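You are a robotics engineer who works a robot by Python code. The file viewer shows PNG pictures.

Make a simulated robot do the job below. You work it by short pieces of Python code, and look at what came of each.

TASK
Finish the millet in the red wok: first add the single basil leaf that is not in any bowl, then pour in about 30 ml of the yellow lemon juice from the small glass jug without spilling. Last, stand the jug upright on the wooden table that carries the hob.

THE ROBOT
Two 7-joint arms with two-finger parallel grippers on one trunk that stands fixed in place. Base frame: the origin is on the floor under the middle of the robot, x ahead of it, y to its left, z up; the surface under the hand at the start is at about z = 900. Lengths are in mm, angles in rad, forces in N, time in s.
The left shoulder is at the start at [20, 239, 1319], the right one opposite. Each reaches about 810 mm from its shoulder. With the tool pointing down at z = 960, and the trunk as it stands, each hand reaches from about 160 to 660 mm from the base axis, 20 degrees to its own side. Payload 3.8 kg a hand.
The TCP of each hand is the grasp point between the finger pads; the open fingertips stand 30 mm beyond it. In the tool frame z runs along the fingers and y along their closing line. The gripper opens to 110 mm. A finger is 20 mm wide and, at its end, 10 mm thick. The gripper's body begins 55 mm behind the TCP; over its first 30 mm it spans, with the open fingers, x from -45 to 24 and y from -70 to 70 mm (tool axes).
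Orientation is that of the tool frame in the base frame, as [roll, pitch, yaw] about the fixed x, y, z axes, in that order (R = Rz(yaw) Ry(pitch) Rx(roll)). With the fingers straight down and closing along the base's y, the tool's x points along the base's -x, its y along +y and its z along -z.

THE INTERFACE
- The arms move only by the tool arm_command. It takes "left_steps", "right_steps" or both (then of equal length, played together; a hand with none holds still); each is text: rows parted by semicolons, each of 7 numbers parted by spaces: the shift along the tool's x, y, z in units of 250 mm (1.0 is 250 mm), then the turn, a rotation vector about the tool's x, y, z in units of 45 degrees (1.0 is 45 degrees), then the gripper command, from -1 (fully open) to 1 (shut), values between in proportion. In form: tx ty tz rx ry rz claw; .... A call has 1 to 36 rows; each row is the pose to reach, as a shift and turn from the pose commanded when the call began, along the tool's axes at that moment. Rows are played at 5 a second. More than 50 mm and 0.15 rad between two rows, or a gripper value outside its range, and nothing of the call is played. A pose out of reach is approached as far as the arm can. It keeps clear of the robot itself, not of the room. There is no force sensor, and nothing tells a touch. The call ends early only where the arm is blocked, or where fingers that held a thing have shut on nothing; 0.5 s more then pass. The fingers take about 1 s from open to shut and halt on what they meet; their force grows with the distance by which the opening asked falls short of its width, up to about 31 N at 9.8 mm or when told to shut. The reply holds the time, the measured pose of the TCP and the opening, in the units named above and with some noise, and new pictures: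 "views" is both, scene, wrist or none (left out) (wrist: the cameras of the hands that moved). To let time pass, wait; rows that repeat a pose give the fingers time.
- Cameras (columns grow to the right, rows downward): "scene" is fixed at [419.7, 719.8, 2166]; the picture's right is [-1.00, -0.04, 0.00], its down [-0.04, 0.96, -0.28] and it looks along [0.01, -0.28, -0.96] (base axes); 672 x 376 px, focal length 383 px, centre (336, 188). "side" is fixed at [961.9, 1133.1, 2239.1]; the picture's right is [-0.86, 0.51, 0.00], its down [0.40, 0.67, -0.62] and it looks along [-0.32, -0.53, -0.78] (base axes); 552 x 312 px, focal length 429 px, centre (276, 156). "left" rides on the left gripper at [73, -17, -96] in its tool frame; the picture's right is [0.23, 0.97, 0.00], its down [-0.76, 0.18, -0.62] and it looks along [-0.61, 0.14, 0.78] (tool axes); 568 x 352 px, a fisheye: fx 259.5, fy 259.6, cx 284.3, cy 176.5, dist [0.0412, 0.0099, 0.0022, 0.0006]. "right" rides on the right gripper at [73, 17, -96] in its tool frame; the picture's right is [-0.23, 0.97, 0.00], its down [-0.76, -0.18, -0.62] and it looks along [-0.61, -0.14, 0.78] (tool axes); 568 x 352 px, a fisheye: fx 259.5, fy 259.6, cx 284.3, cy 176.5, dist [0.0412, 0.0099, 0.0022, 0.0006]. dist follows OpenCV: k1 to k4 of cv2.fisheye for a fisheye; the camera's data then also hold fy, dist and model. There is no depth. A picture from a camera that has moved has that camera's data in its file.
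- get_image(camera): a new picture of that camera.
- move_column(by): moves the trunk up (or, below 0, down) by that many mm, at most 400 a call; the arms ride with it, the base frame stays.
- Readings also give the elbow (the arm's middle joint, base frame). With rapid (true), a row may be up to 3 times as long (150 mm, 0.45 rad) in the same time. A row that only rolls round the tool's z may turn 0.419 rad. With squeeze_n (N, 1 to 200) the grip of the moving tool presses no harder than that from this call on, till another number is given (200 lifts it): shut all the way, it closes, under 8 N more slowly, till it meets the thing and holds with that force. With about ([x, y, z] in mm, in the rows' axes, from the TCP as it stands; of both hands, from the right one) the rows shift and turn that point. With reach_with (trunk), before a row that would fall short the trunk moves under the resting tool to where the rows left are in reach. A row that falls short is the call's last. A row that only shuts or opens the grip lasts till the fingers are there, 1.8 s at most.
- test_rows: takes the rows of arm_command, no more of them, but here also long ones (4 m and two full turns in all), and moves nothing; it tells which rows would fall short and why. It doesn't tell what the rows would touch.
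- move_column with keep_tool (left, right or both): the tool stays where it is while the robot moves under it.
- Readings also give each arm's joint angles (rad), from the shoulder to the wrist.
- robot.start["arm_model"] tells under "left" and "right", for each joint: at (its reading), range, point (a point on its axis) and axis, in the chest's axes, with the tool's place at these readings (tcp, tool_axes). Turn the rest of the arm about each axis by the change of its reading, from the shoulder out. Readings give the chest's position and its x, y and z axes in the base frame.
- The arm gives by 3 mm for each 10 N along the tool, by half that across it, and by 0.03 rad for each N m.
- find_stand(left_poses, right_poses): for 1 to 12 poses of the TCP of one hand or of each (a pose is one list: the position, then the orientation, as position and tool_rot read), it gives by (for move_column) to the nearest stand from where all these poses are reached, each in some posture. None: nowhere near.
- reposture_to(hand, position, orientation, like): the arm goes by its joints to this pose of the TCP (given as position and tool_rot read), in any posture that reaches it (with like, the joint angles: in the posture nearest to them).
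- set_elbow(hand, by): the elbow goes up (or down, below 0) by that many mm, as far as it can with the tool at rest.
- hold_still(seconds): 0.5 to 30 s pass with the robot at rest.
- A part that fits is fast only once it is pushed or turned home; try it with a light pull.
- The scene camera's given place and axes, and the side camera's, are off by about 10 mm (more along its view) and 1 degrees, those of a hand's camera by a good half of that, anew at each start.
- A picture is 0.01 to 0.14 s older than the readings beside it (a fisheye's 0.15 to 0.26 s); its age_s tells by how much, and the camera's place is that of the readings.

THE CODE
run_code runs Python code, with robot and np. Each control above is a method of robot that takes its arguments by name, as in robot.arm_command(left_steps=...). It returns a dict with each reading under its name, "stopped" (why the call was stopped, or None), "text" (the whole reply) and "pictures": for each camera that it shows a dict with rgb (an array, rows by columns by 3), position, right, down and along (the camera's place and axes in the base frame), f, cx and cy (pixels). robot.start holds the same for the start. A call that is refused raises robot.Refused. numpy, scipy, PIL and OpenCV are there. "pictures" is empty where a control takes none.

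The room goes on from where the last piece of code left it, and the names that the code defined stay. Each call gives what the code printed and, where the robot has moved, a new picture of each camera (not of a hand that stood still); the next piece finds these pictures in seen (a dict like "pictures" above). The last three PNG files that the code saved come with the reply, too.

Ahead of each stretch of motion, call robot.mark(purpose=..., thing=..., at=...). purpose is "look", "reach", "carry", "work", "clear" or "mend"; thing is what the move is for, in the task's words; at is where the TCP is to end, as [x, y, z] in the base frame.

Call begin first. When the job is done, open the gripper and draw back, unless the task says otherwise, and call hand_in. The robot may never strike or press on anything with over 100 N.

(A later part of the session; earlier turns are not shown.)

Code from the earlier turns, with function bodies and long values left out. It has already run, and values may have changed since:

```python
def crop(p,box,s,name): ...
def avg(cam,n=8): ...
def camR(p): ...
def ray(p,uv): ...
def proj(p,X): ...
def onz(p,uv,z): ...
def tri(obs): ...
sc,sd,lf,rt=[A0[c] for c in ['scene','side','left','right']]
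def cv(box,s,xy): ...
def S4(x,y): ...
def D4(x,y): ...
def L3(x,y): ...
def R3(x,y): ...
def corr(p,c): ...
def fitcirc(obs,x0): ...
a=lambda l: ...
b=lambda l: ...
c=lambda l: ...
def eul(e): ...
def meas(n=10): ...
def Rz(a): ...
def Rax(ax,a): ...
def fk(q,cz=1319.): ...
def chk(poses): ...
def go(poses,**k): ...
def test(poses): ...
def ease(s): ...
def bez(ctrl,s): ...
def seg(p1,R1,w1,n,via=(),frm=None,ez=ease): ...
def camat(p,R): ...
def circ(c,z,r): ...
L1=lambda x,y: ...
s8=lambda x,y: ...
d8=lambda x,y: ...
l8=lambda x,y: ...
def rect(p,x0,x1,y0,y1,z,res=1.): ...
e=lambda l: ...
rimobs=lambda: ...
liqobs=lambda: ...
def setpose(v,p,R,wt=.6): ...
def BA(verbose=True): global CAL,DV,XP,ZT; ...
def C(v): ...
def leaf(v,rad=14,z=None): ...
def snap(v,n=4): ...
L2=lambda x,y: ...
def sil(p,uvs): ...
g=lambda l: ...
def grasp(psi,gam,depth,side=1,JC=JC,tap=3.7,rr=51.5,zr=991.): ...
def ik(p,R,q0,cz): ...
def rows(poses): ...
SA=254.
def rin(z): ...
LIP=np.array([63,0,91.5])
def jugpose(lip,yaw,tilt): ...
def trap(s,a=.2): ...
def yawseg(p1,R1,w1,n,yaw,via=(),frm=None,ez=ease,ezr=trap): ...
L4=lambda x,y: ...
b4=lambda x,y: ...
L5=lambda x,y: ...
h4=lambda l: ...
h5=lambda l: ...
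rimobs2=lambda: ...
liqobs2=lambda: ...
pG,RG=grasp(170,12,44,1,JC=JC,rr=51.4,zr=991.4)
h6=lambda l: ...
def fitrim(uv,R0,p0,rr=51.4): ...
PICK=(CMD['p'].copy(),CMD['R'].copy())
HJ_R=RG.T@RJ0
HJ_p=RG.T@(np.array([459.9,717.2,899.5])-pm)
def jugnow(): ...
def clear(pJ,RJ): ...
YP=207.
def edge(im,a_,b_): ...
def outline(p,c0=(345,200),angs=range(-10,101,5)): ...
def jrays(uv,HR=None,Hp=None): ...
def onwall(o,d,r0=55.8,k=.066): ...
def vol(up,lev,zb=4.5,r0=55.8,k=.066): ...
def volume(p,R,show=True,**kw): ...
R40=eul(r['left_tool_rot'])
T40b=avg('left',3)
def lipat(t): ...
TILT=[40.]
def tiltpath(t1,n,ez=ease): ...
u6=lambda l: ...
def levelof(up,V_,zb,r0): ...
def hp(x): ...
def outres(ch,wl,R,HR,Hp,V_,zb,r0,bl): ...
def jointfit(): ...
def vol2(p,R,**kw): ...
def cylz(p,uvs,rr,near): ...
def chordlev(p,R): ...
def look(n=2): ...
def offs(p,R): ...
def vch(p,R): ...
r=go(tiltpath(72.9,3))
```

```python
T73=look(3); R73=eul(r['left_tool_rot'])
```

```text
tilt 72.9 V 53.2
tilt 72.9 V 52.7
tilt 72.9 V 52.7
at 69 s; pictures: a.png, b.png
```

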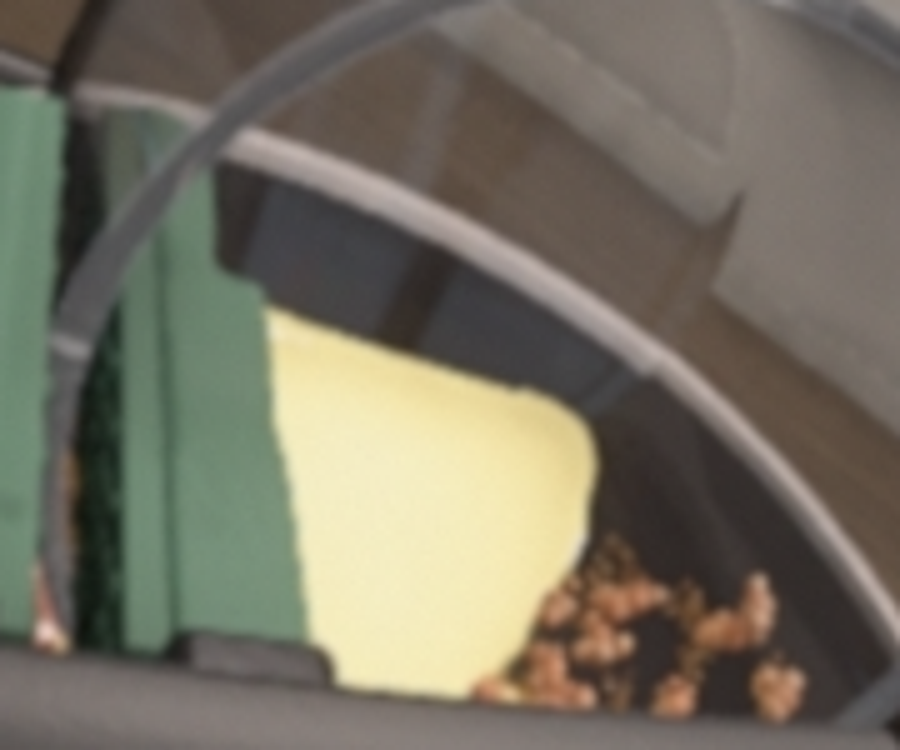

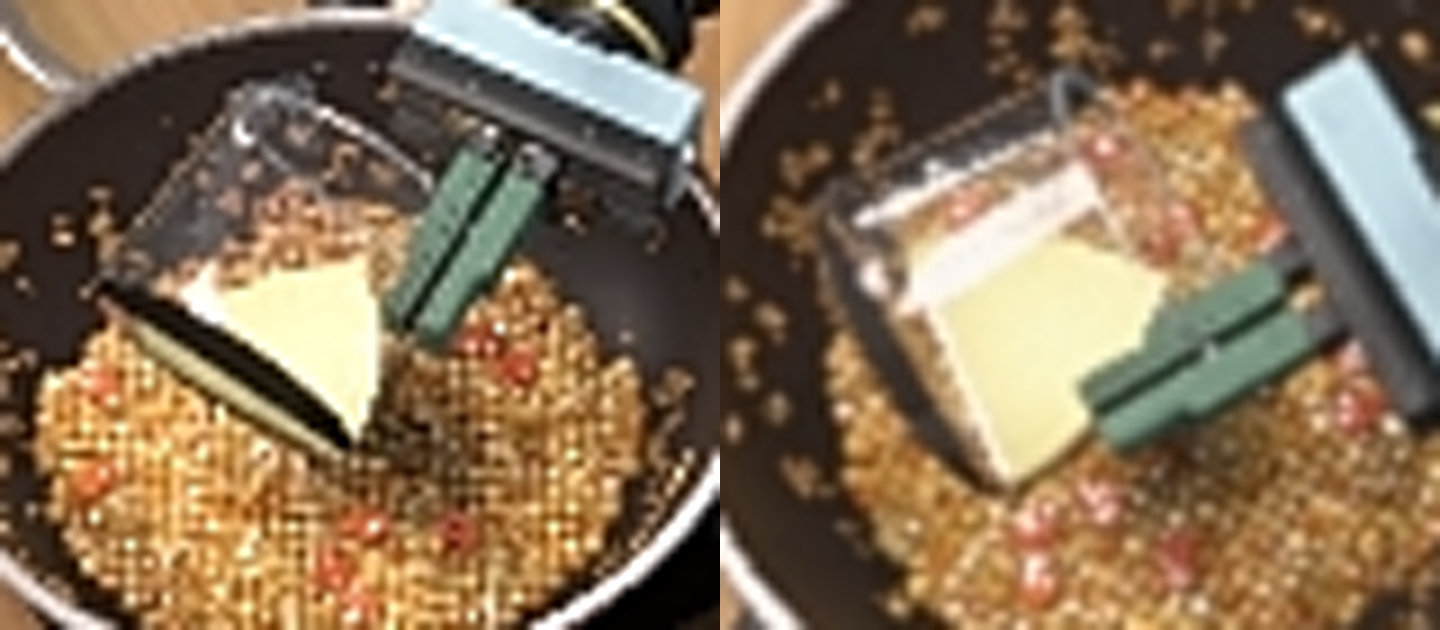

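```python
robot.mark(purpose='work',thing='pour lemon juice into the red wok',at=list(jugpose(lipat(40),YP,40)[0]))
r=go(tiltpath(40,11)); TILT[0]=40.
```

```text
t: 72.2
left_position: [559.2, 361.4, 1143.8]
left_tool_rot: [3.111, -0.906, 0.618]
left_gripper_width: 4.8
left_joint angles: [1.491, 0.976, -1.349, 1.869, 0.674, -1.588, -1.738]
left_elbow: [226.8, 490.7, 1214.2]
left joints allow a turn about the tool's z of: [1.396, -6.283]
trunk travel left (down, up): [-321.0, 249.0]
chest position: [1.1, 0.4, 1223.5]
stopped None err [-0.02  0.93  0.17] [ 0.04 -0.19  0.06]
at 72 s; pictures: scene, left, side
```

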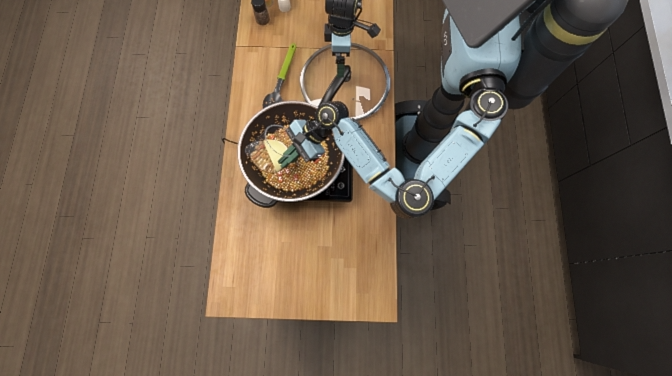

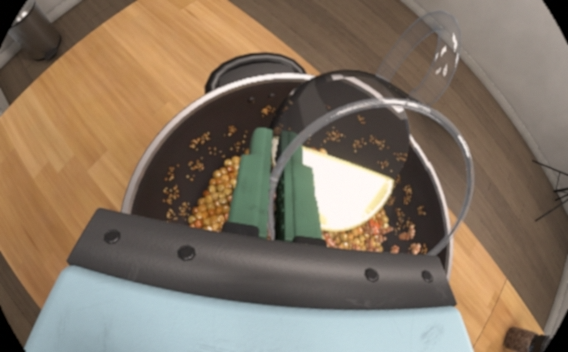

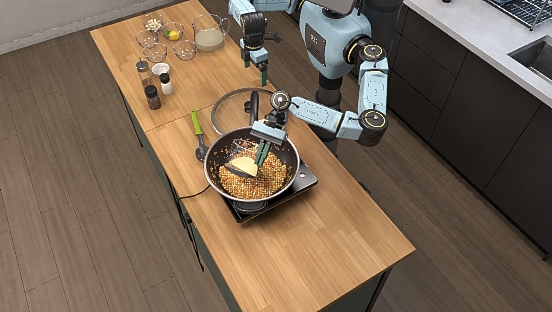

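```python
E40=avg('left',3); RE=eul(r['left_tool_rot'])
print(vol2(T40b,R40),vol2(E40,RE)); print(volume(T40b,R40,False),volume(E40,RE))
crop(np.hstack([T40b['rgb'][100:260,260:420],E40['rgb'][100:260,260:420]]),(0,0,320,160),5,'a.png')
```

```text
[90.22 90.39 88.71] [52.9  56.88 58.35]
up [-0.65  0.    0.76] tilt 40.19 
 chord [-2.08 -2.07 -1.99 -2.06 -2.09 -2.15 -2.13 -2.05 -2.05 -2.08 -2.14 -2.15 -2.14 -2.28 -2.31 -2.31 -2.36] 
 wall [-4.12 -4.03 -4.34 -4.67 -4.25 -5.22 -5.05  0.45 -2.53 -5.54 -5.35 -5.01 -5.47 -5.56 -5.45 -5.68  2.11 -5.71 -5.18 -5.16 -5.49 -5.36 -5.14] zmax 42.5
[  5.25   0.57 101.62  74.31] [-2.13 -5.16 61.74 48.07]
at 76 s; pictures: a.png
```

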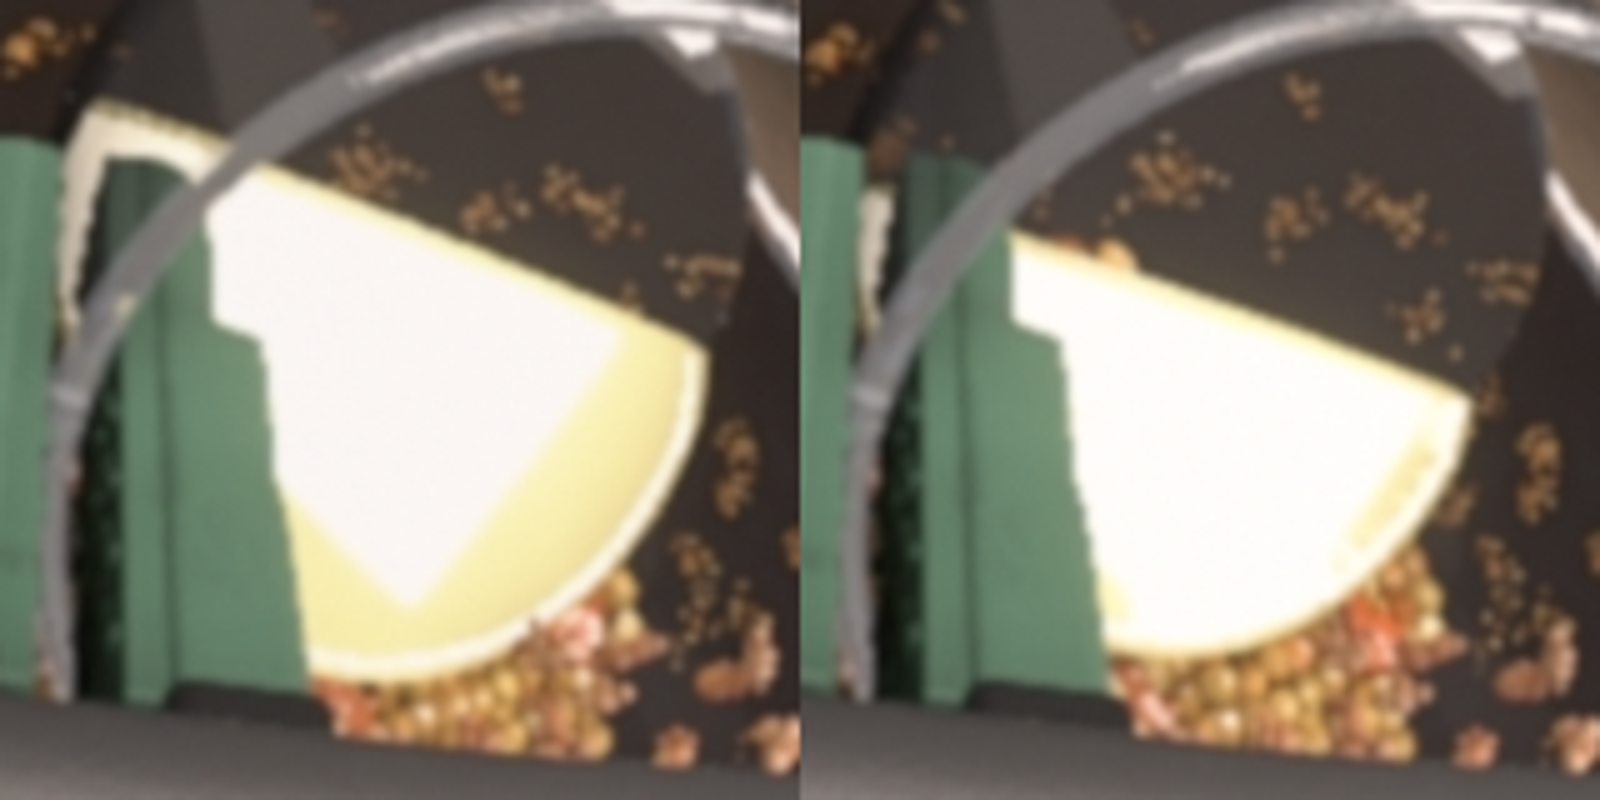

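```python
l0=lipat(40); pE=PICK[0]+[-4,-18,0.3]; lE=pE+RG@HJ_p+RG@HJ_R@LIP
path=[];n=35
for i in range(1,n+1):
    u=i/n; s=ease(u)
    lip=bez([l0,[535,290,1200],[520,360,1230],[455,600,1230],lE+[0,0,160],lE+[0,0,0]],s)
    ti=40*(1-ease(min(1,u/.42))); p,R,pJ,RJ=jugpose(lip,YP+(SA-YP)*ease(np.clip((u-.12)/.65,0,1)),ti); path.append((p,R,0))
    if i%2==1: print(lip,round(ti),clear(pJ,RJ))
test(path)
```

```text
[ 535.    290.   1118.98] 39 (np.float64(71.0), np.float64(1051.0))
[ 534.93  290.31 1126.3 ] 36 (np.float64(72.0), np.float64(1055.0))
[ 534.49  292.3  1139.15] 29 (np.float64(72.0), np.float64(1062.0))
[ 533.06  298.43 1155.22] 21 (np.float64(72.0), np.float64(1072.0))
[ 529.85  311.75 1172.08] 13 (np.float64(68.0), np.float64(1084.0))
[ 524.11  334.85 1187.36] 6 (np.float64(60.0), np.float64(1097.0))
[ 515.43  368.79 1198.93] 1 (np.float64(57.0), np.float64(1108.0))
[ 504.03  412.19 1204.9 ] 0 (np.float64(61.0), np.float64(1113.0))
[ 490.83  461.25 1203.71] 0 (np.float64(60.0), np.float64(1112.0))
[ 477.23  510.54 1194.33] 0 (np.float64(71.0), np.float64(1103.0))
[ 464.75  554.57 1176.44] 0 (np.float64(104.0), np.float64(1085.0))
[ 454.58  589.32 1150.7 ] 0 (np.float64(138.0), np.float64(1059.0))
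[ 447.31  613.22 1118.88] 0 (np.float64(166.0), np.float64(1027.0))
[ 442.86  627.19 1083.84] 0 (np.float64(182.0), np.float64(992.0))
[ 440.61  633.85 1049.36] 0 (np.float64(192.0), np.float64(958.0))
[ 439.74  636.23 1019.74] 0 (np.float64(197.0), np.float64(928.0))
[439.54 636.75 999.32] 0 (np.float64(202.0), np.float64(908.0))
[439.53 636.79 991.85] 0 (np.float64(204.0), np.float64(900.0))
(np.float64(26.939562828334072), 0.0768840292362105, 35)
every row is in reach
at 80 s; pictures: scene, side
```

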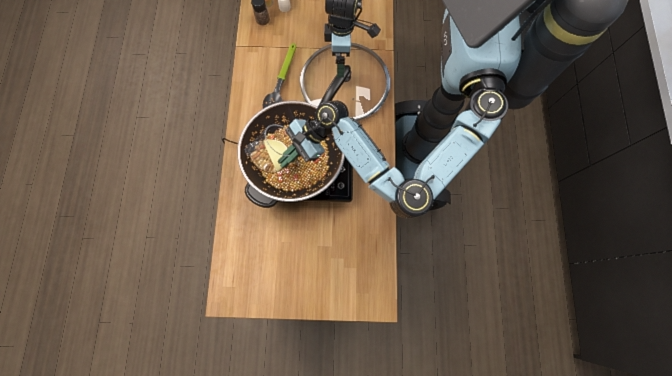

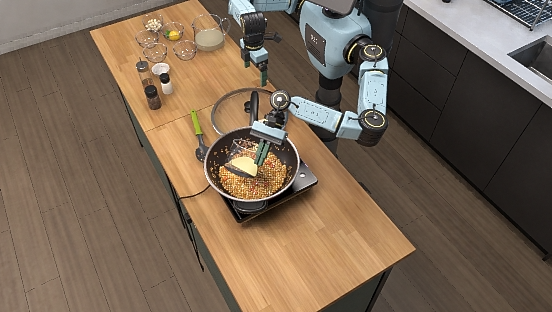

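```python
robot.mark(purpose='carry',thing='small glass jug',at=list(pE))
r=go(path); p=avg('left',2); crop(p,(240,10,500,260),4,'a.png')
```

```text
t: 87.6
left_position: [403.5, 707.7, 978.6]
left_tool_rot: [-3.078, -0.207, 1.381]
left_gripper_width: 4.8
left_joint angles: [1.307, 1.271, -1.398, 0.927, 1.342, -1.414, -2.073]
left_elbow: [138.6, 538.2, 1198.9]
left joints allow a turn about the tool's z of: [0.873, -5.061]
trunk travel left (down, up): [-321.0, 249.0]
chest position: [1.1, -0.6, 1223.6]
stopped None err [-2.09  1.35  1.55] [-0.14 -0.11 -0.12]
at 88 s; pictures: scene, left, side, a.png
```

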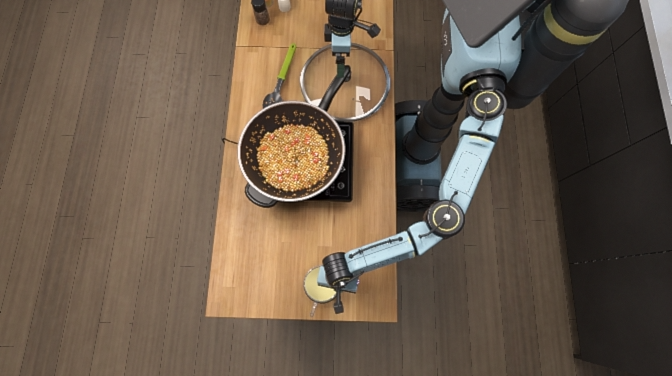

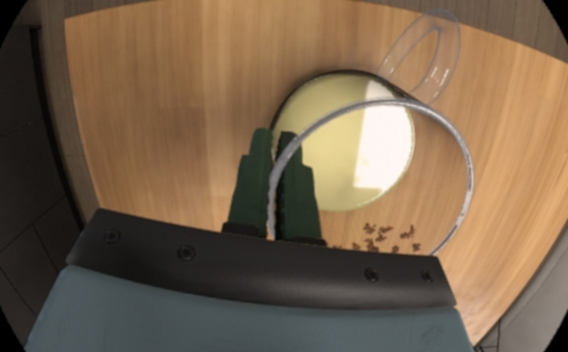

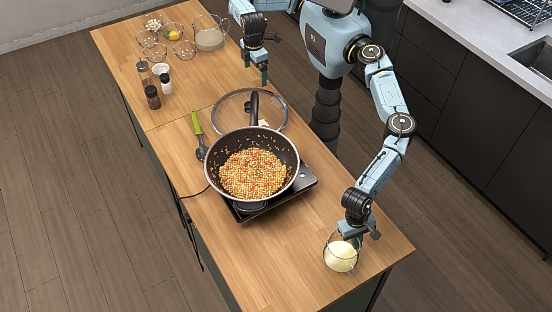

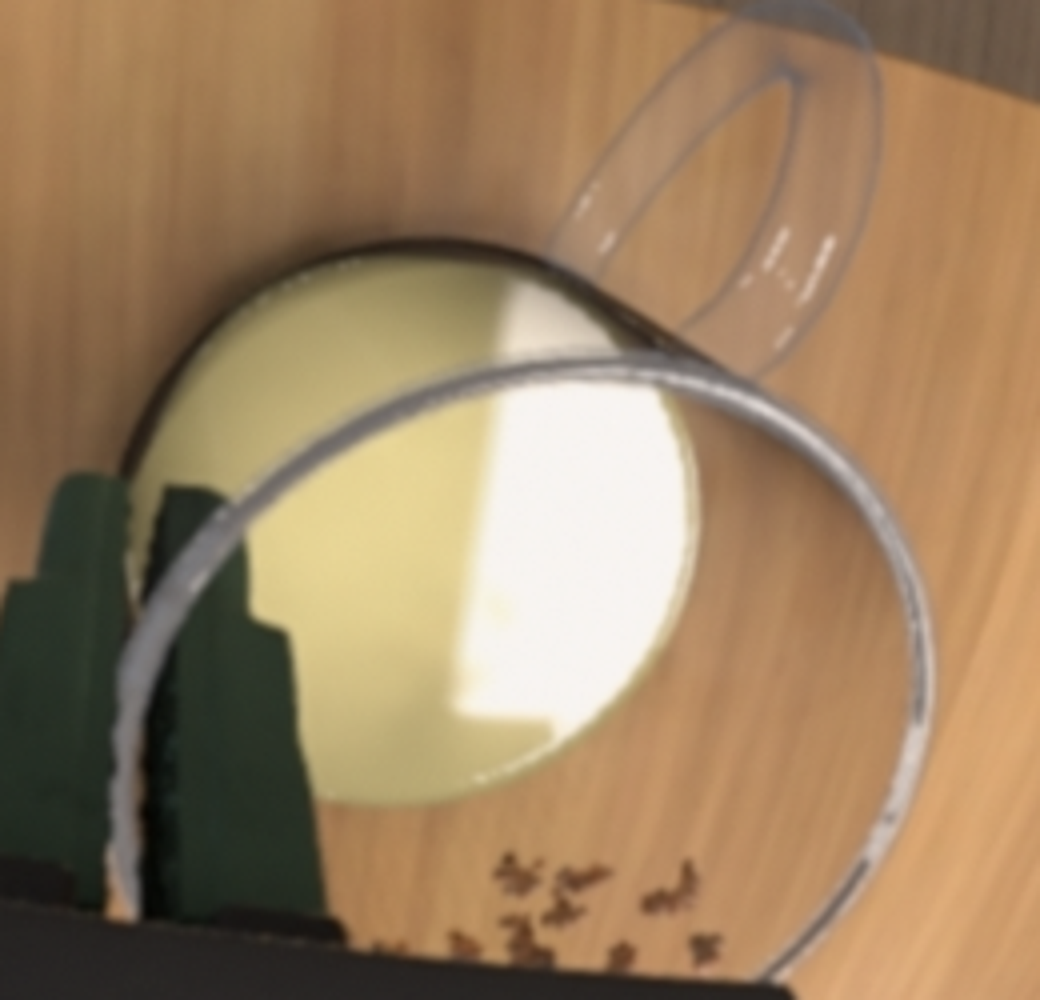

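```python
U1=avg('left',3)
pS=pE+[0,0,-2.]
robot.mark(purpose='carry',thing='small glass jug',at=list(pS))
r=go([(pS,RG,0)])
pF=np.array([365,600,1140.])
path=[(pS,RG,32)]+seg(pF,RG,32,13,via=[pS+[0,-5,130],pS+[0,-20,160]],frm=(pS,RG,32))
path=[(p,R,32 if p[2]<1050 else min(110,32+(p[2]-1050)*1.0)) for p,R,w in path]
t_=robot.test_rows(left_steps=rows(path))['text']; print(chk(path),t_,[(p.round(),round(w)) for p,R,w in path])
if 'every row' in t_:
    robot.mark(purpose='clear',thing='small glass jug',at=list(pF)); r=go(path)
```

```text
t: 92.8
left_position: [404.3, 707.1, 977.8]
left_tool_rot: [-3.078, -0.207, 1.382]
left_gripper_width: 4.8
left_joint angles: [1.304, 1.267, -1.396, 0.925, 1.344, -1.41, -2.072]
left_elbow: [141.8, 535.7, 1197.4]
left joints allow a turn about the tool's z of: [0.873, -5.061]
trunk travel left (down, up): [-321.0, 249.0]
chest position: [0.9, -0.8, 1223.6]
stopped None err [-1.29  0.75  2.75] [-0.14 -0.11 -0.06]
(np.float64(26.356433269994742), 2.7807945100395875e-16, 14) every row is in reach [(array([406., 706., 975.]), 32), (array([406., 706., 982.]), 32), (array([406., 705., 999.]), 32), (array([ 405.,  704., 1022.]), 32), (array([ 405.,  701., 1049.]), 32), (array([ 404.,  696., 1074.]), 56), (array([ 402.,  689., 1095.]), 77), (array([ 399.,  678., 1112.]), 94), (array([ 393.,  664., 1124.]), 106), (array([ 387.,  648., 1132.]), 110), (array([ 379.,  631., 1136.]), 110), (array([ 372.,  616., 1139.]), 110), (array([ 367.,  604., 1140.]), 110), (array([ 365.,  600., 1140.]), 110)]
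t: 96.5
left_position: [364.1, 601.4, 1140.2]
left_tool_rot: [-3.08, -0.208, 1.38]
left_gripper_width: 109.6
left_joint angles: [1.613, 1.463, -1.3, 1.555, 1.342, -1.916, -1.735]
left_elbow: [82.8, 553.4, 1232.4]
left joints allow a turn about the tool's z of: [1.222, -4.712]
trunk travel left (down, up): [-321.0, 249.0]
chest position: [1.0, -0.9, 1223.4]
stopped None err [-0.9  1.4  0.2] [-0.1  -0.23 -0.2 ]
at 97 s; pictures: scene, left, side
```

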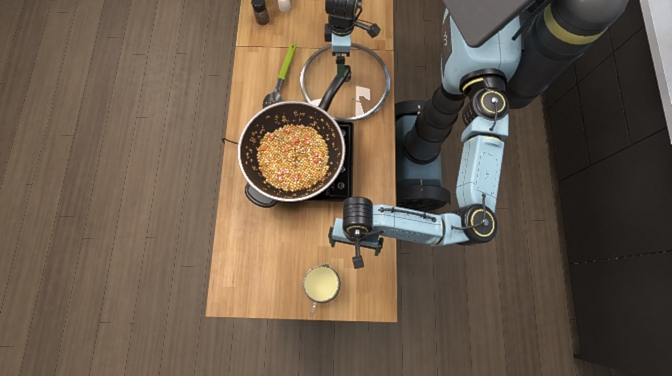

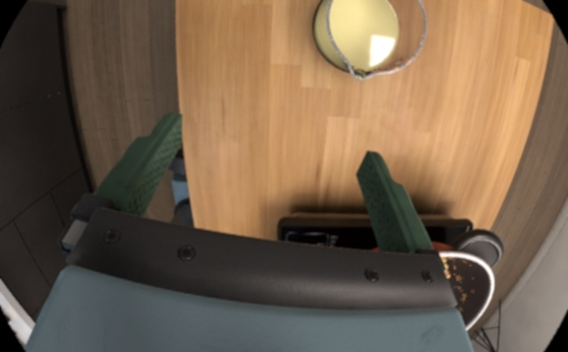

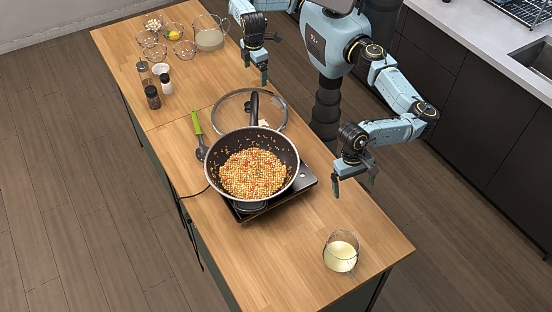

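```python
Fs,Fd=avg('scene',3),avg('side',3)
crop(np.hstack([sc['rgb'][0:340,190:420],Fs['rgb'][0:340,190:420]]),(0,0,460,340),4,'a.png')
crop(np.hstack([sd['rgb'][0:312,120:420],Fd['rgb'][0:312,120:420]]),(0,0,600,312),3,'b.png')
crop(avg('right',3),(330,0,568,230),5,'c.png')
```

```text
at 103 s; pictures: a.png, b.png, c.png
```

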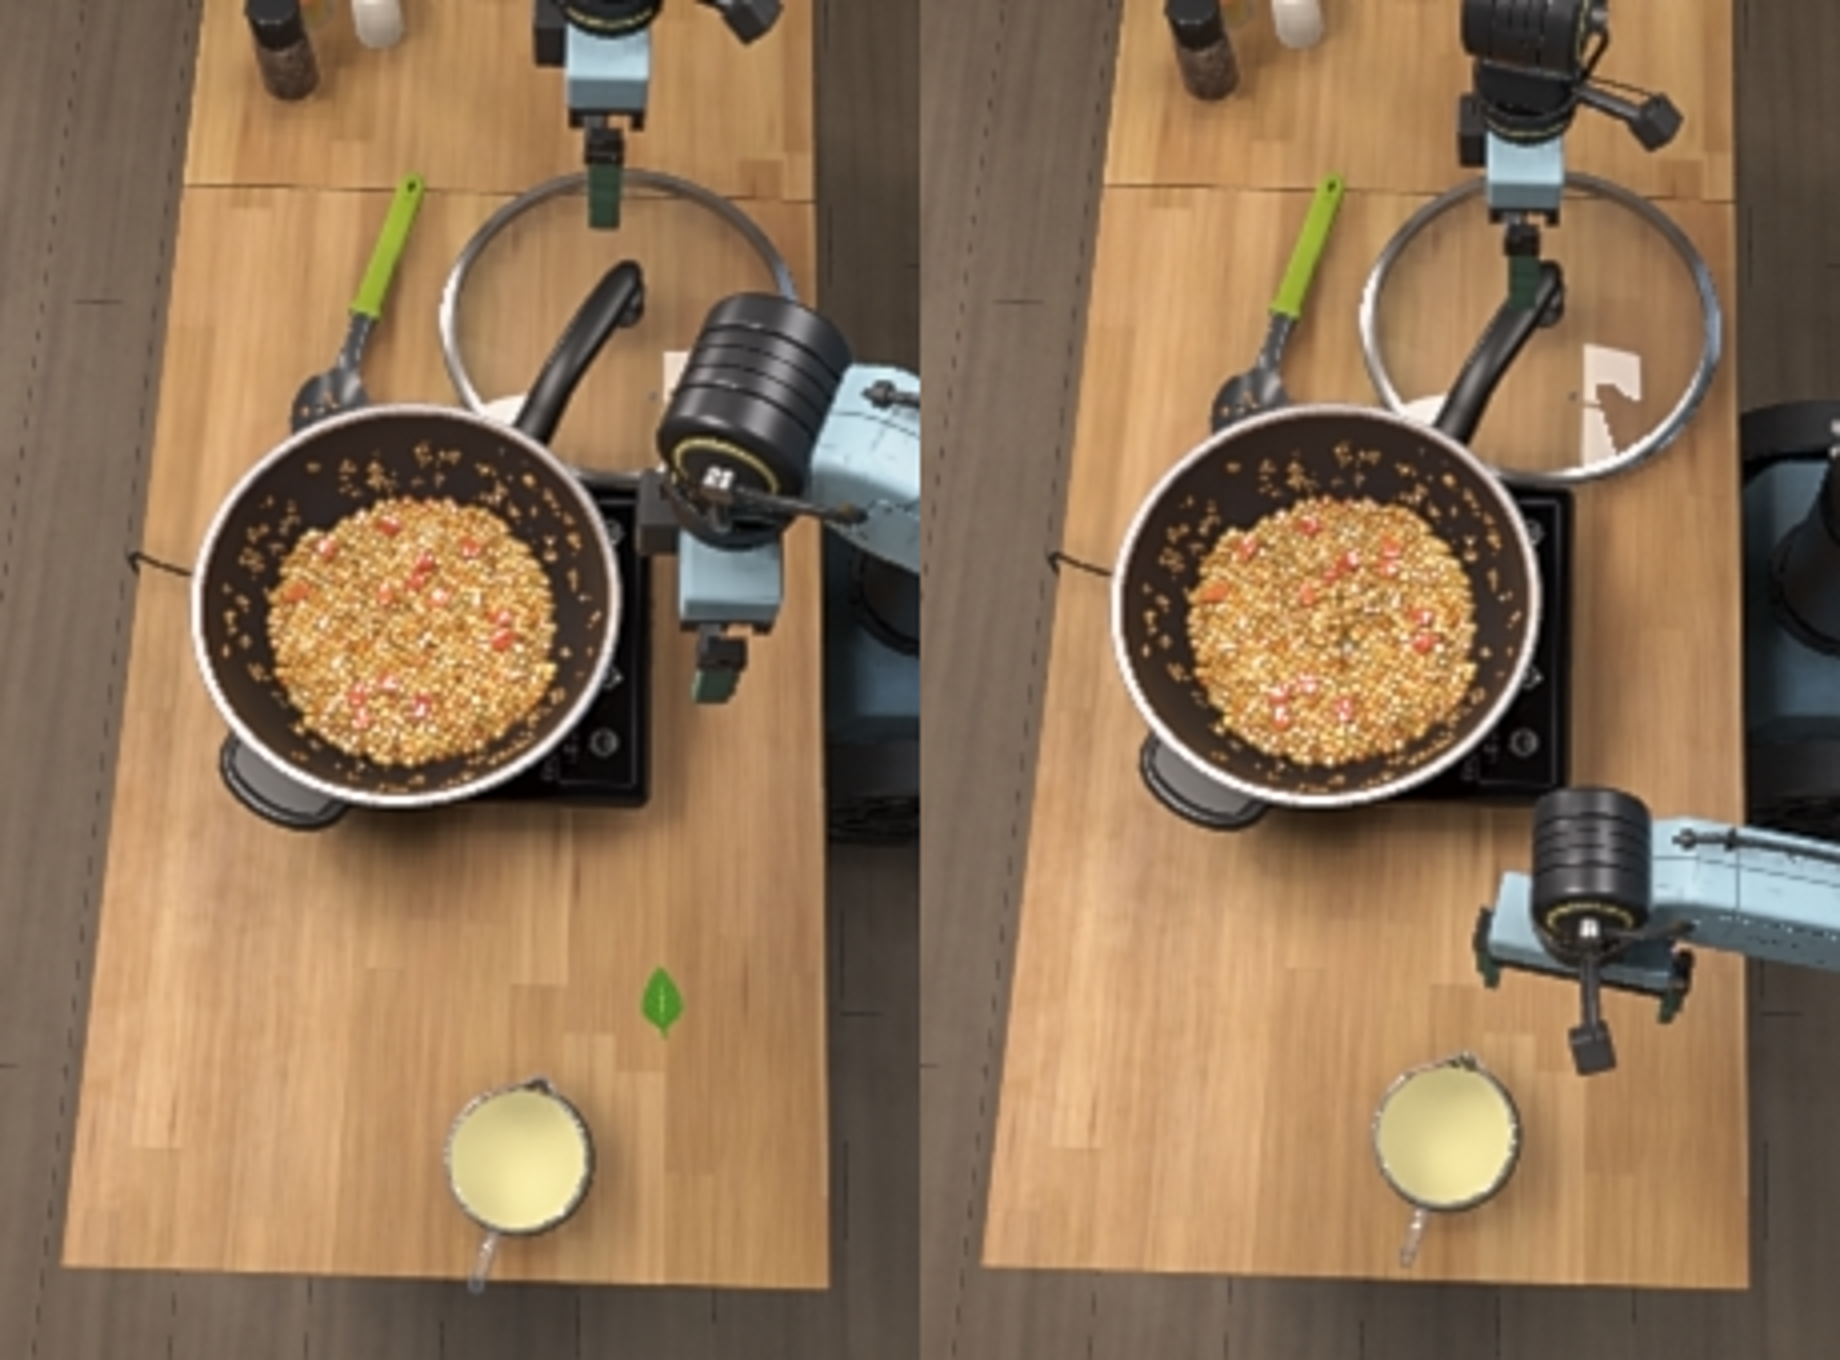

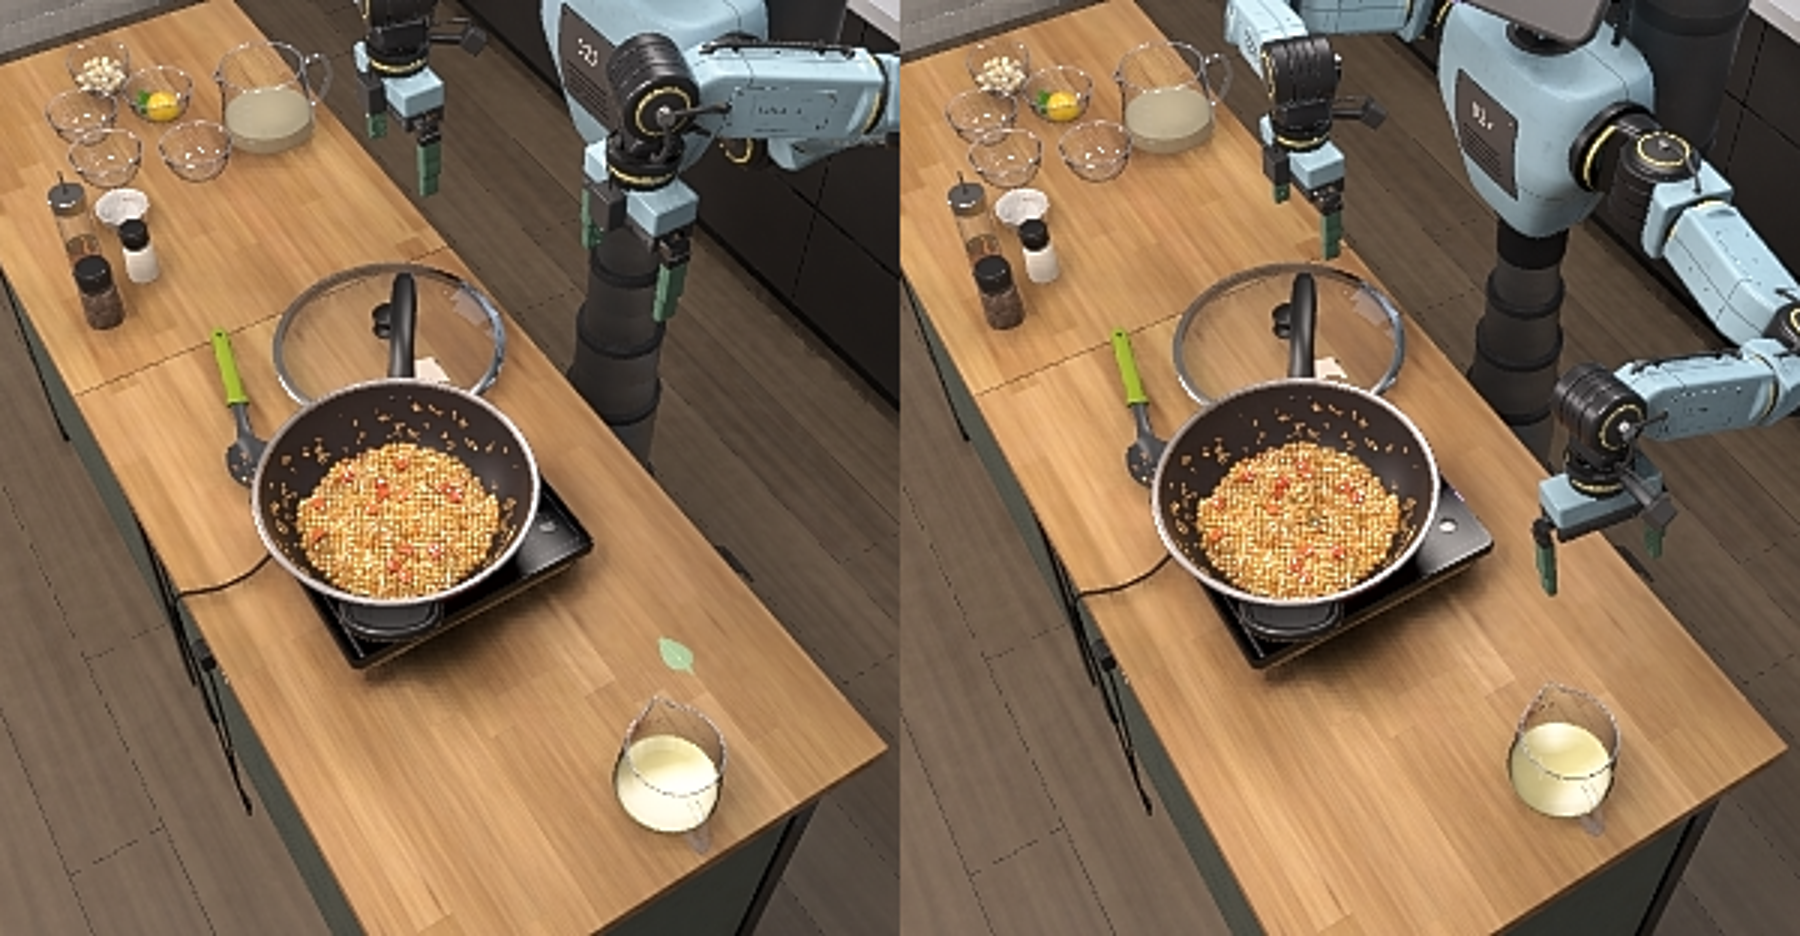

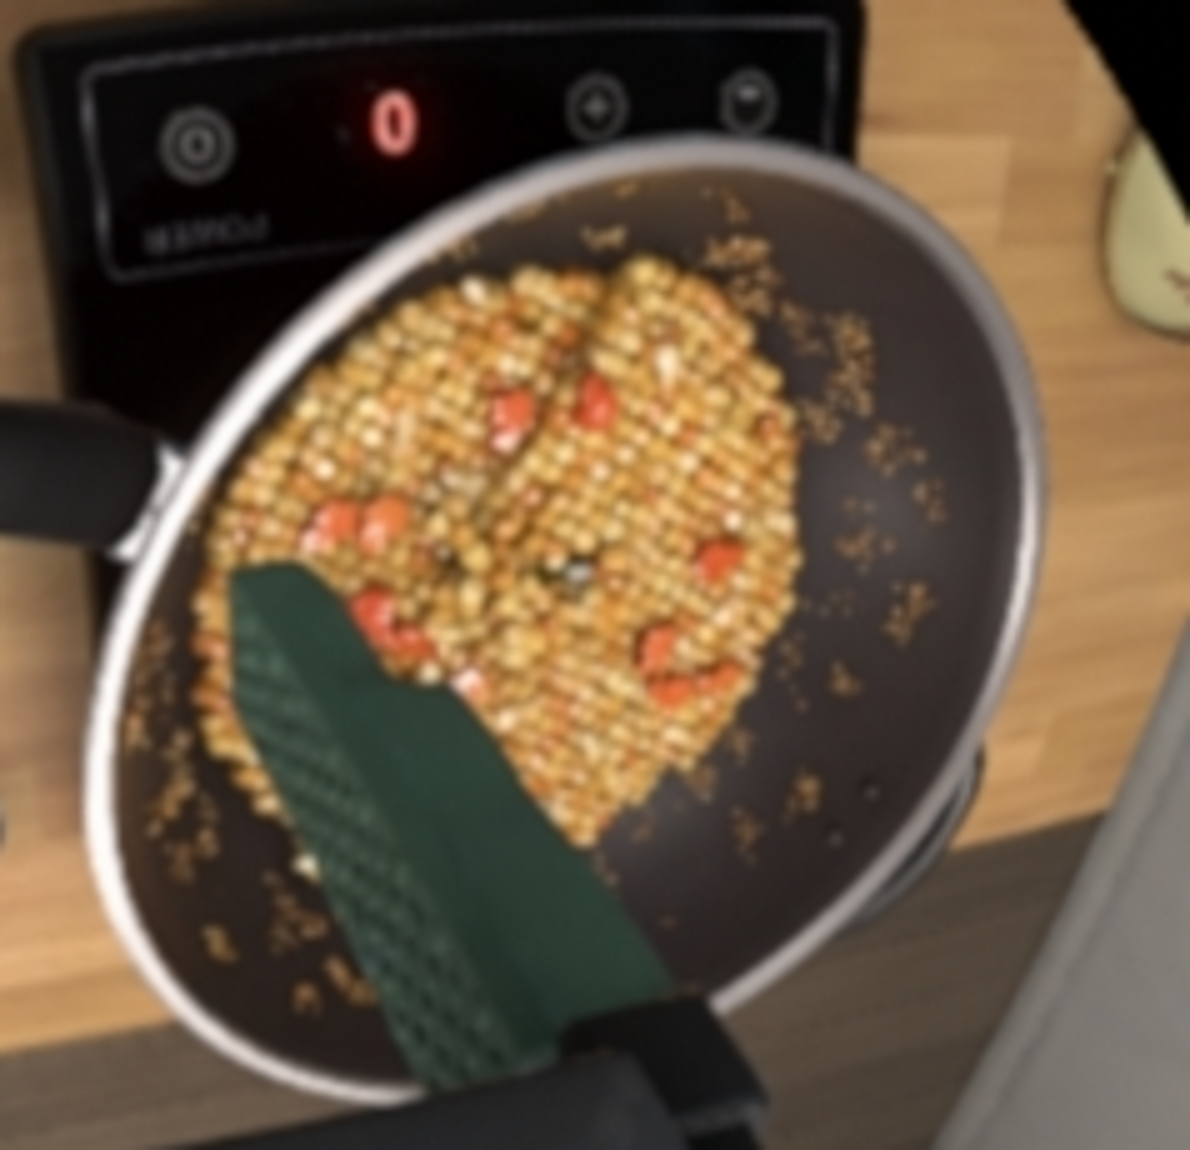

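Request:
hand_in()

```text
Handed in.
```

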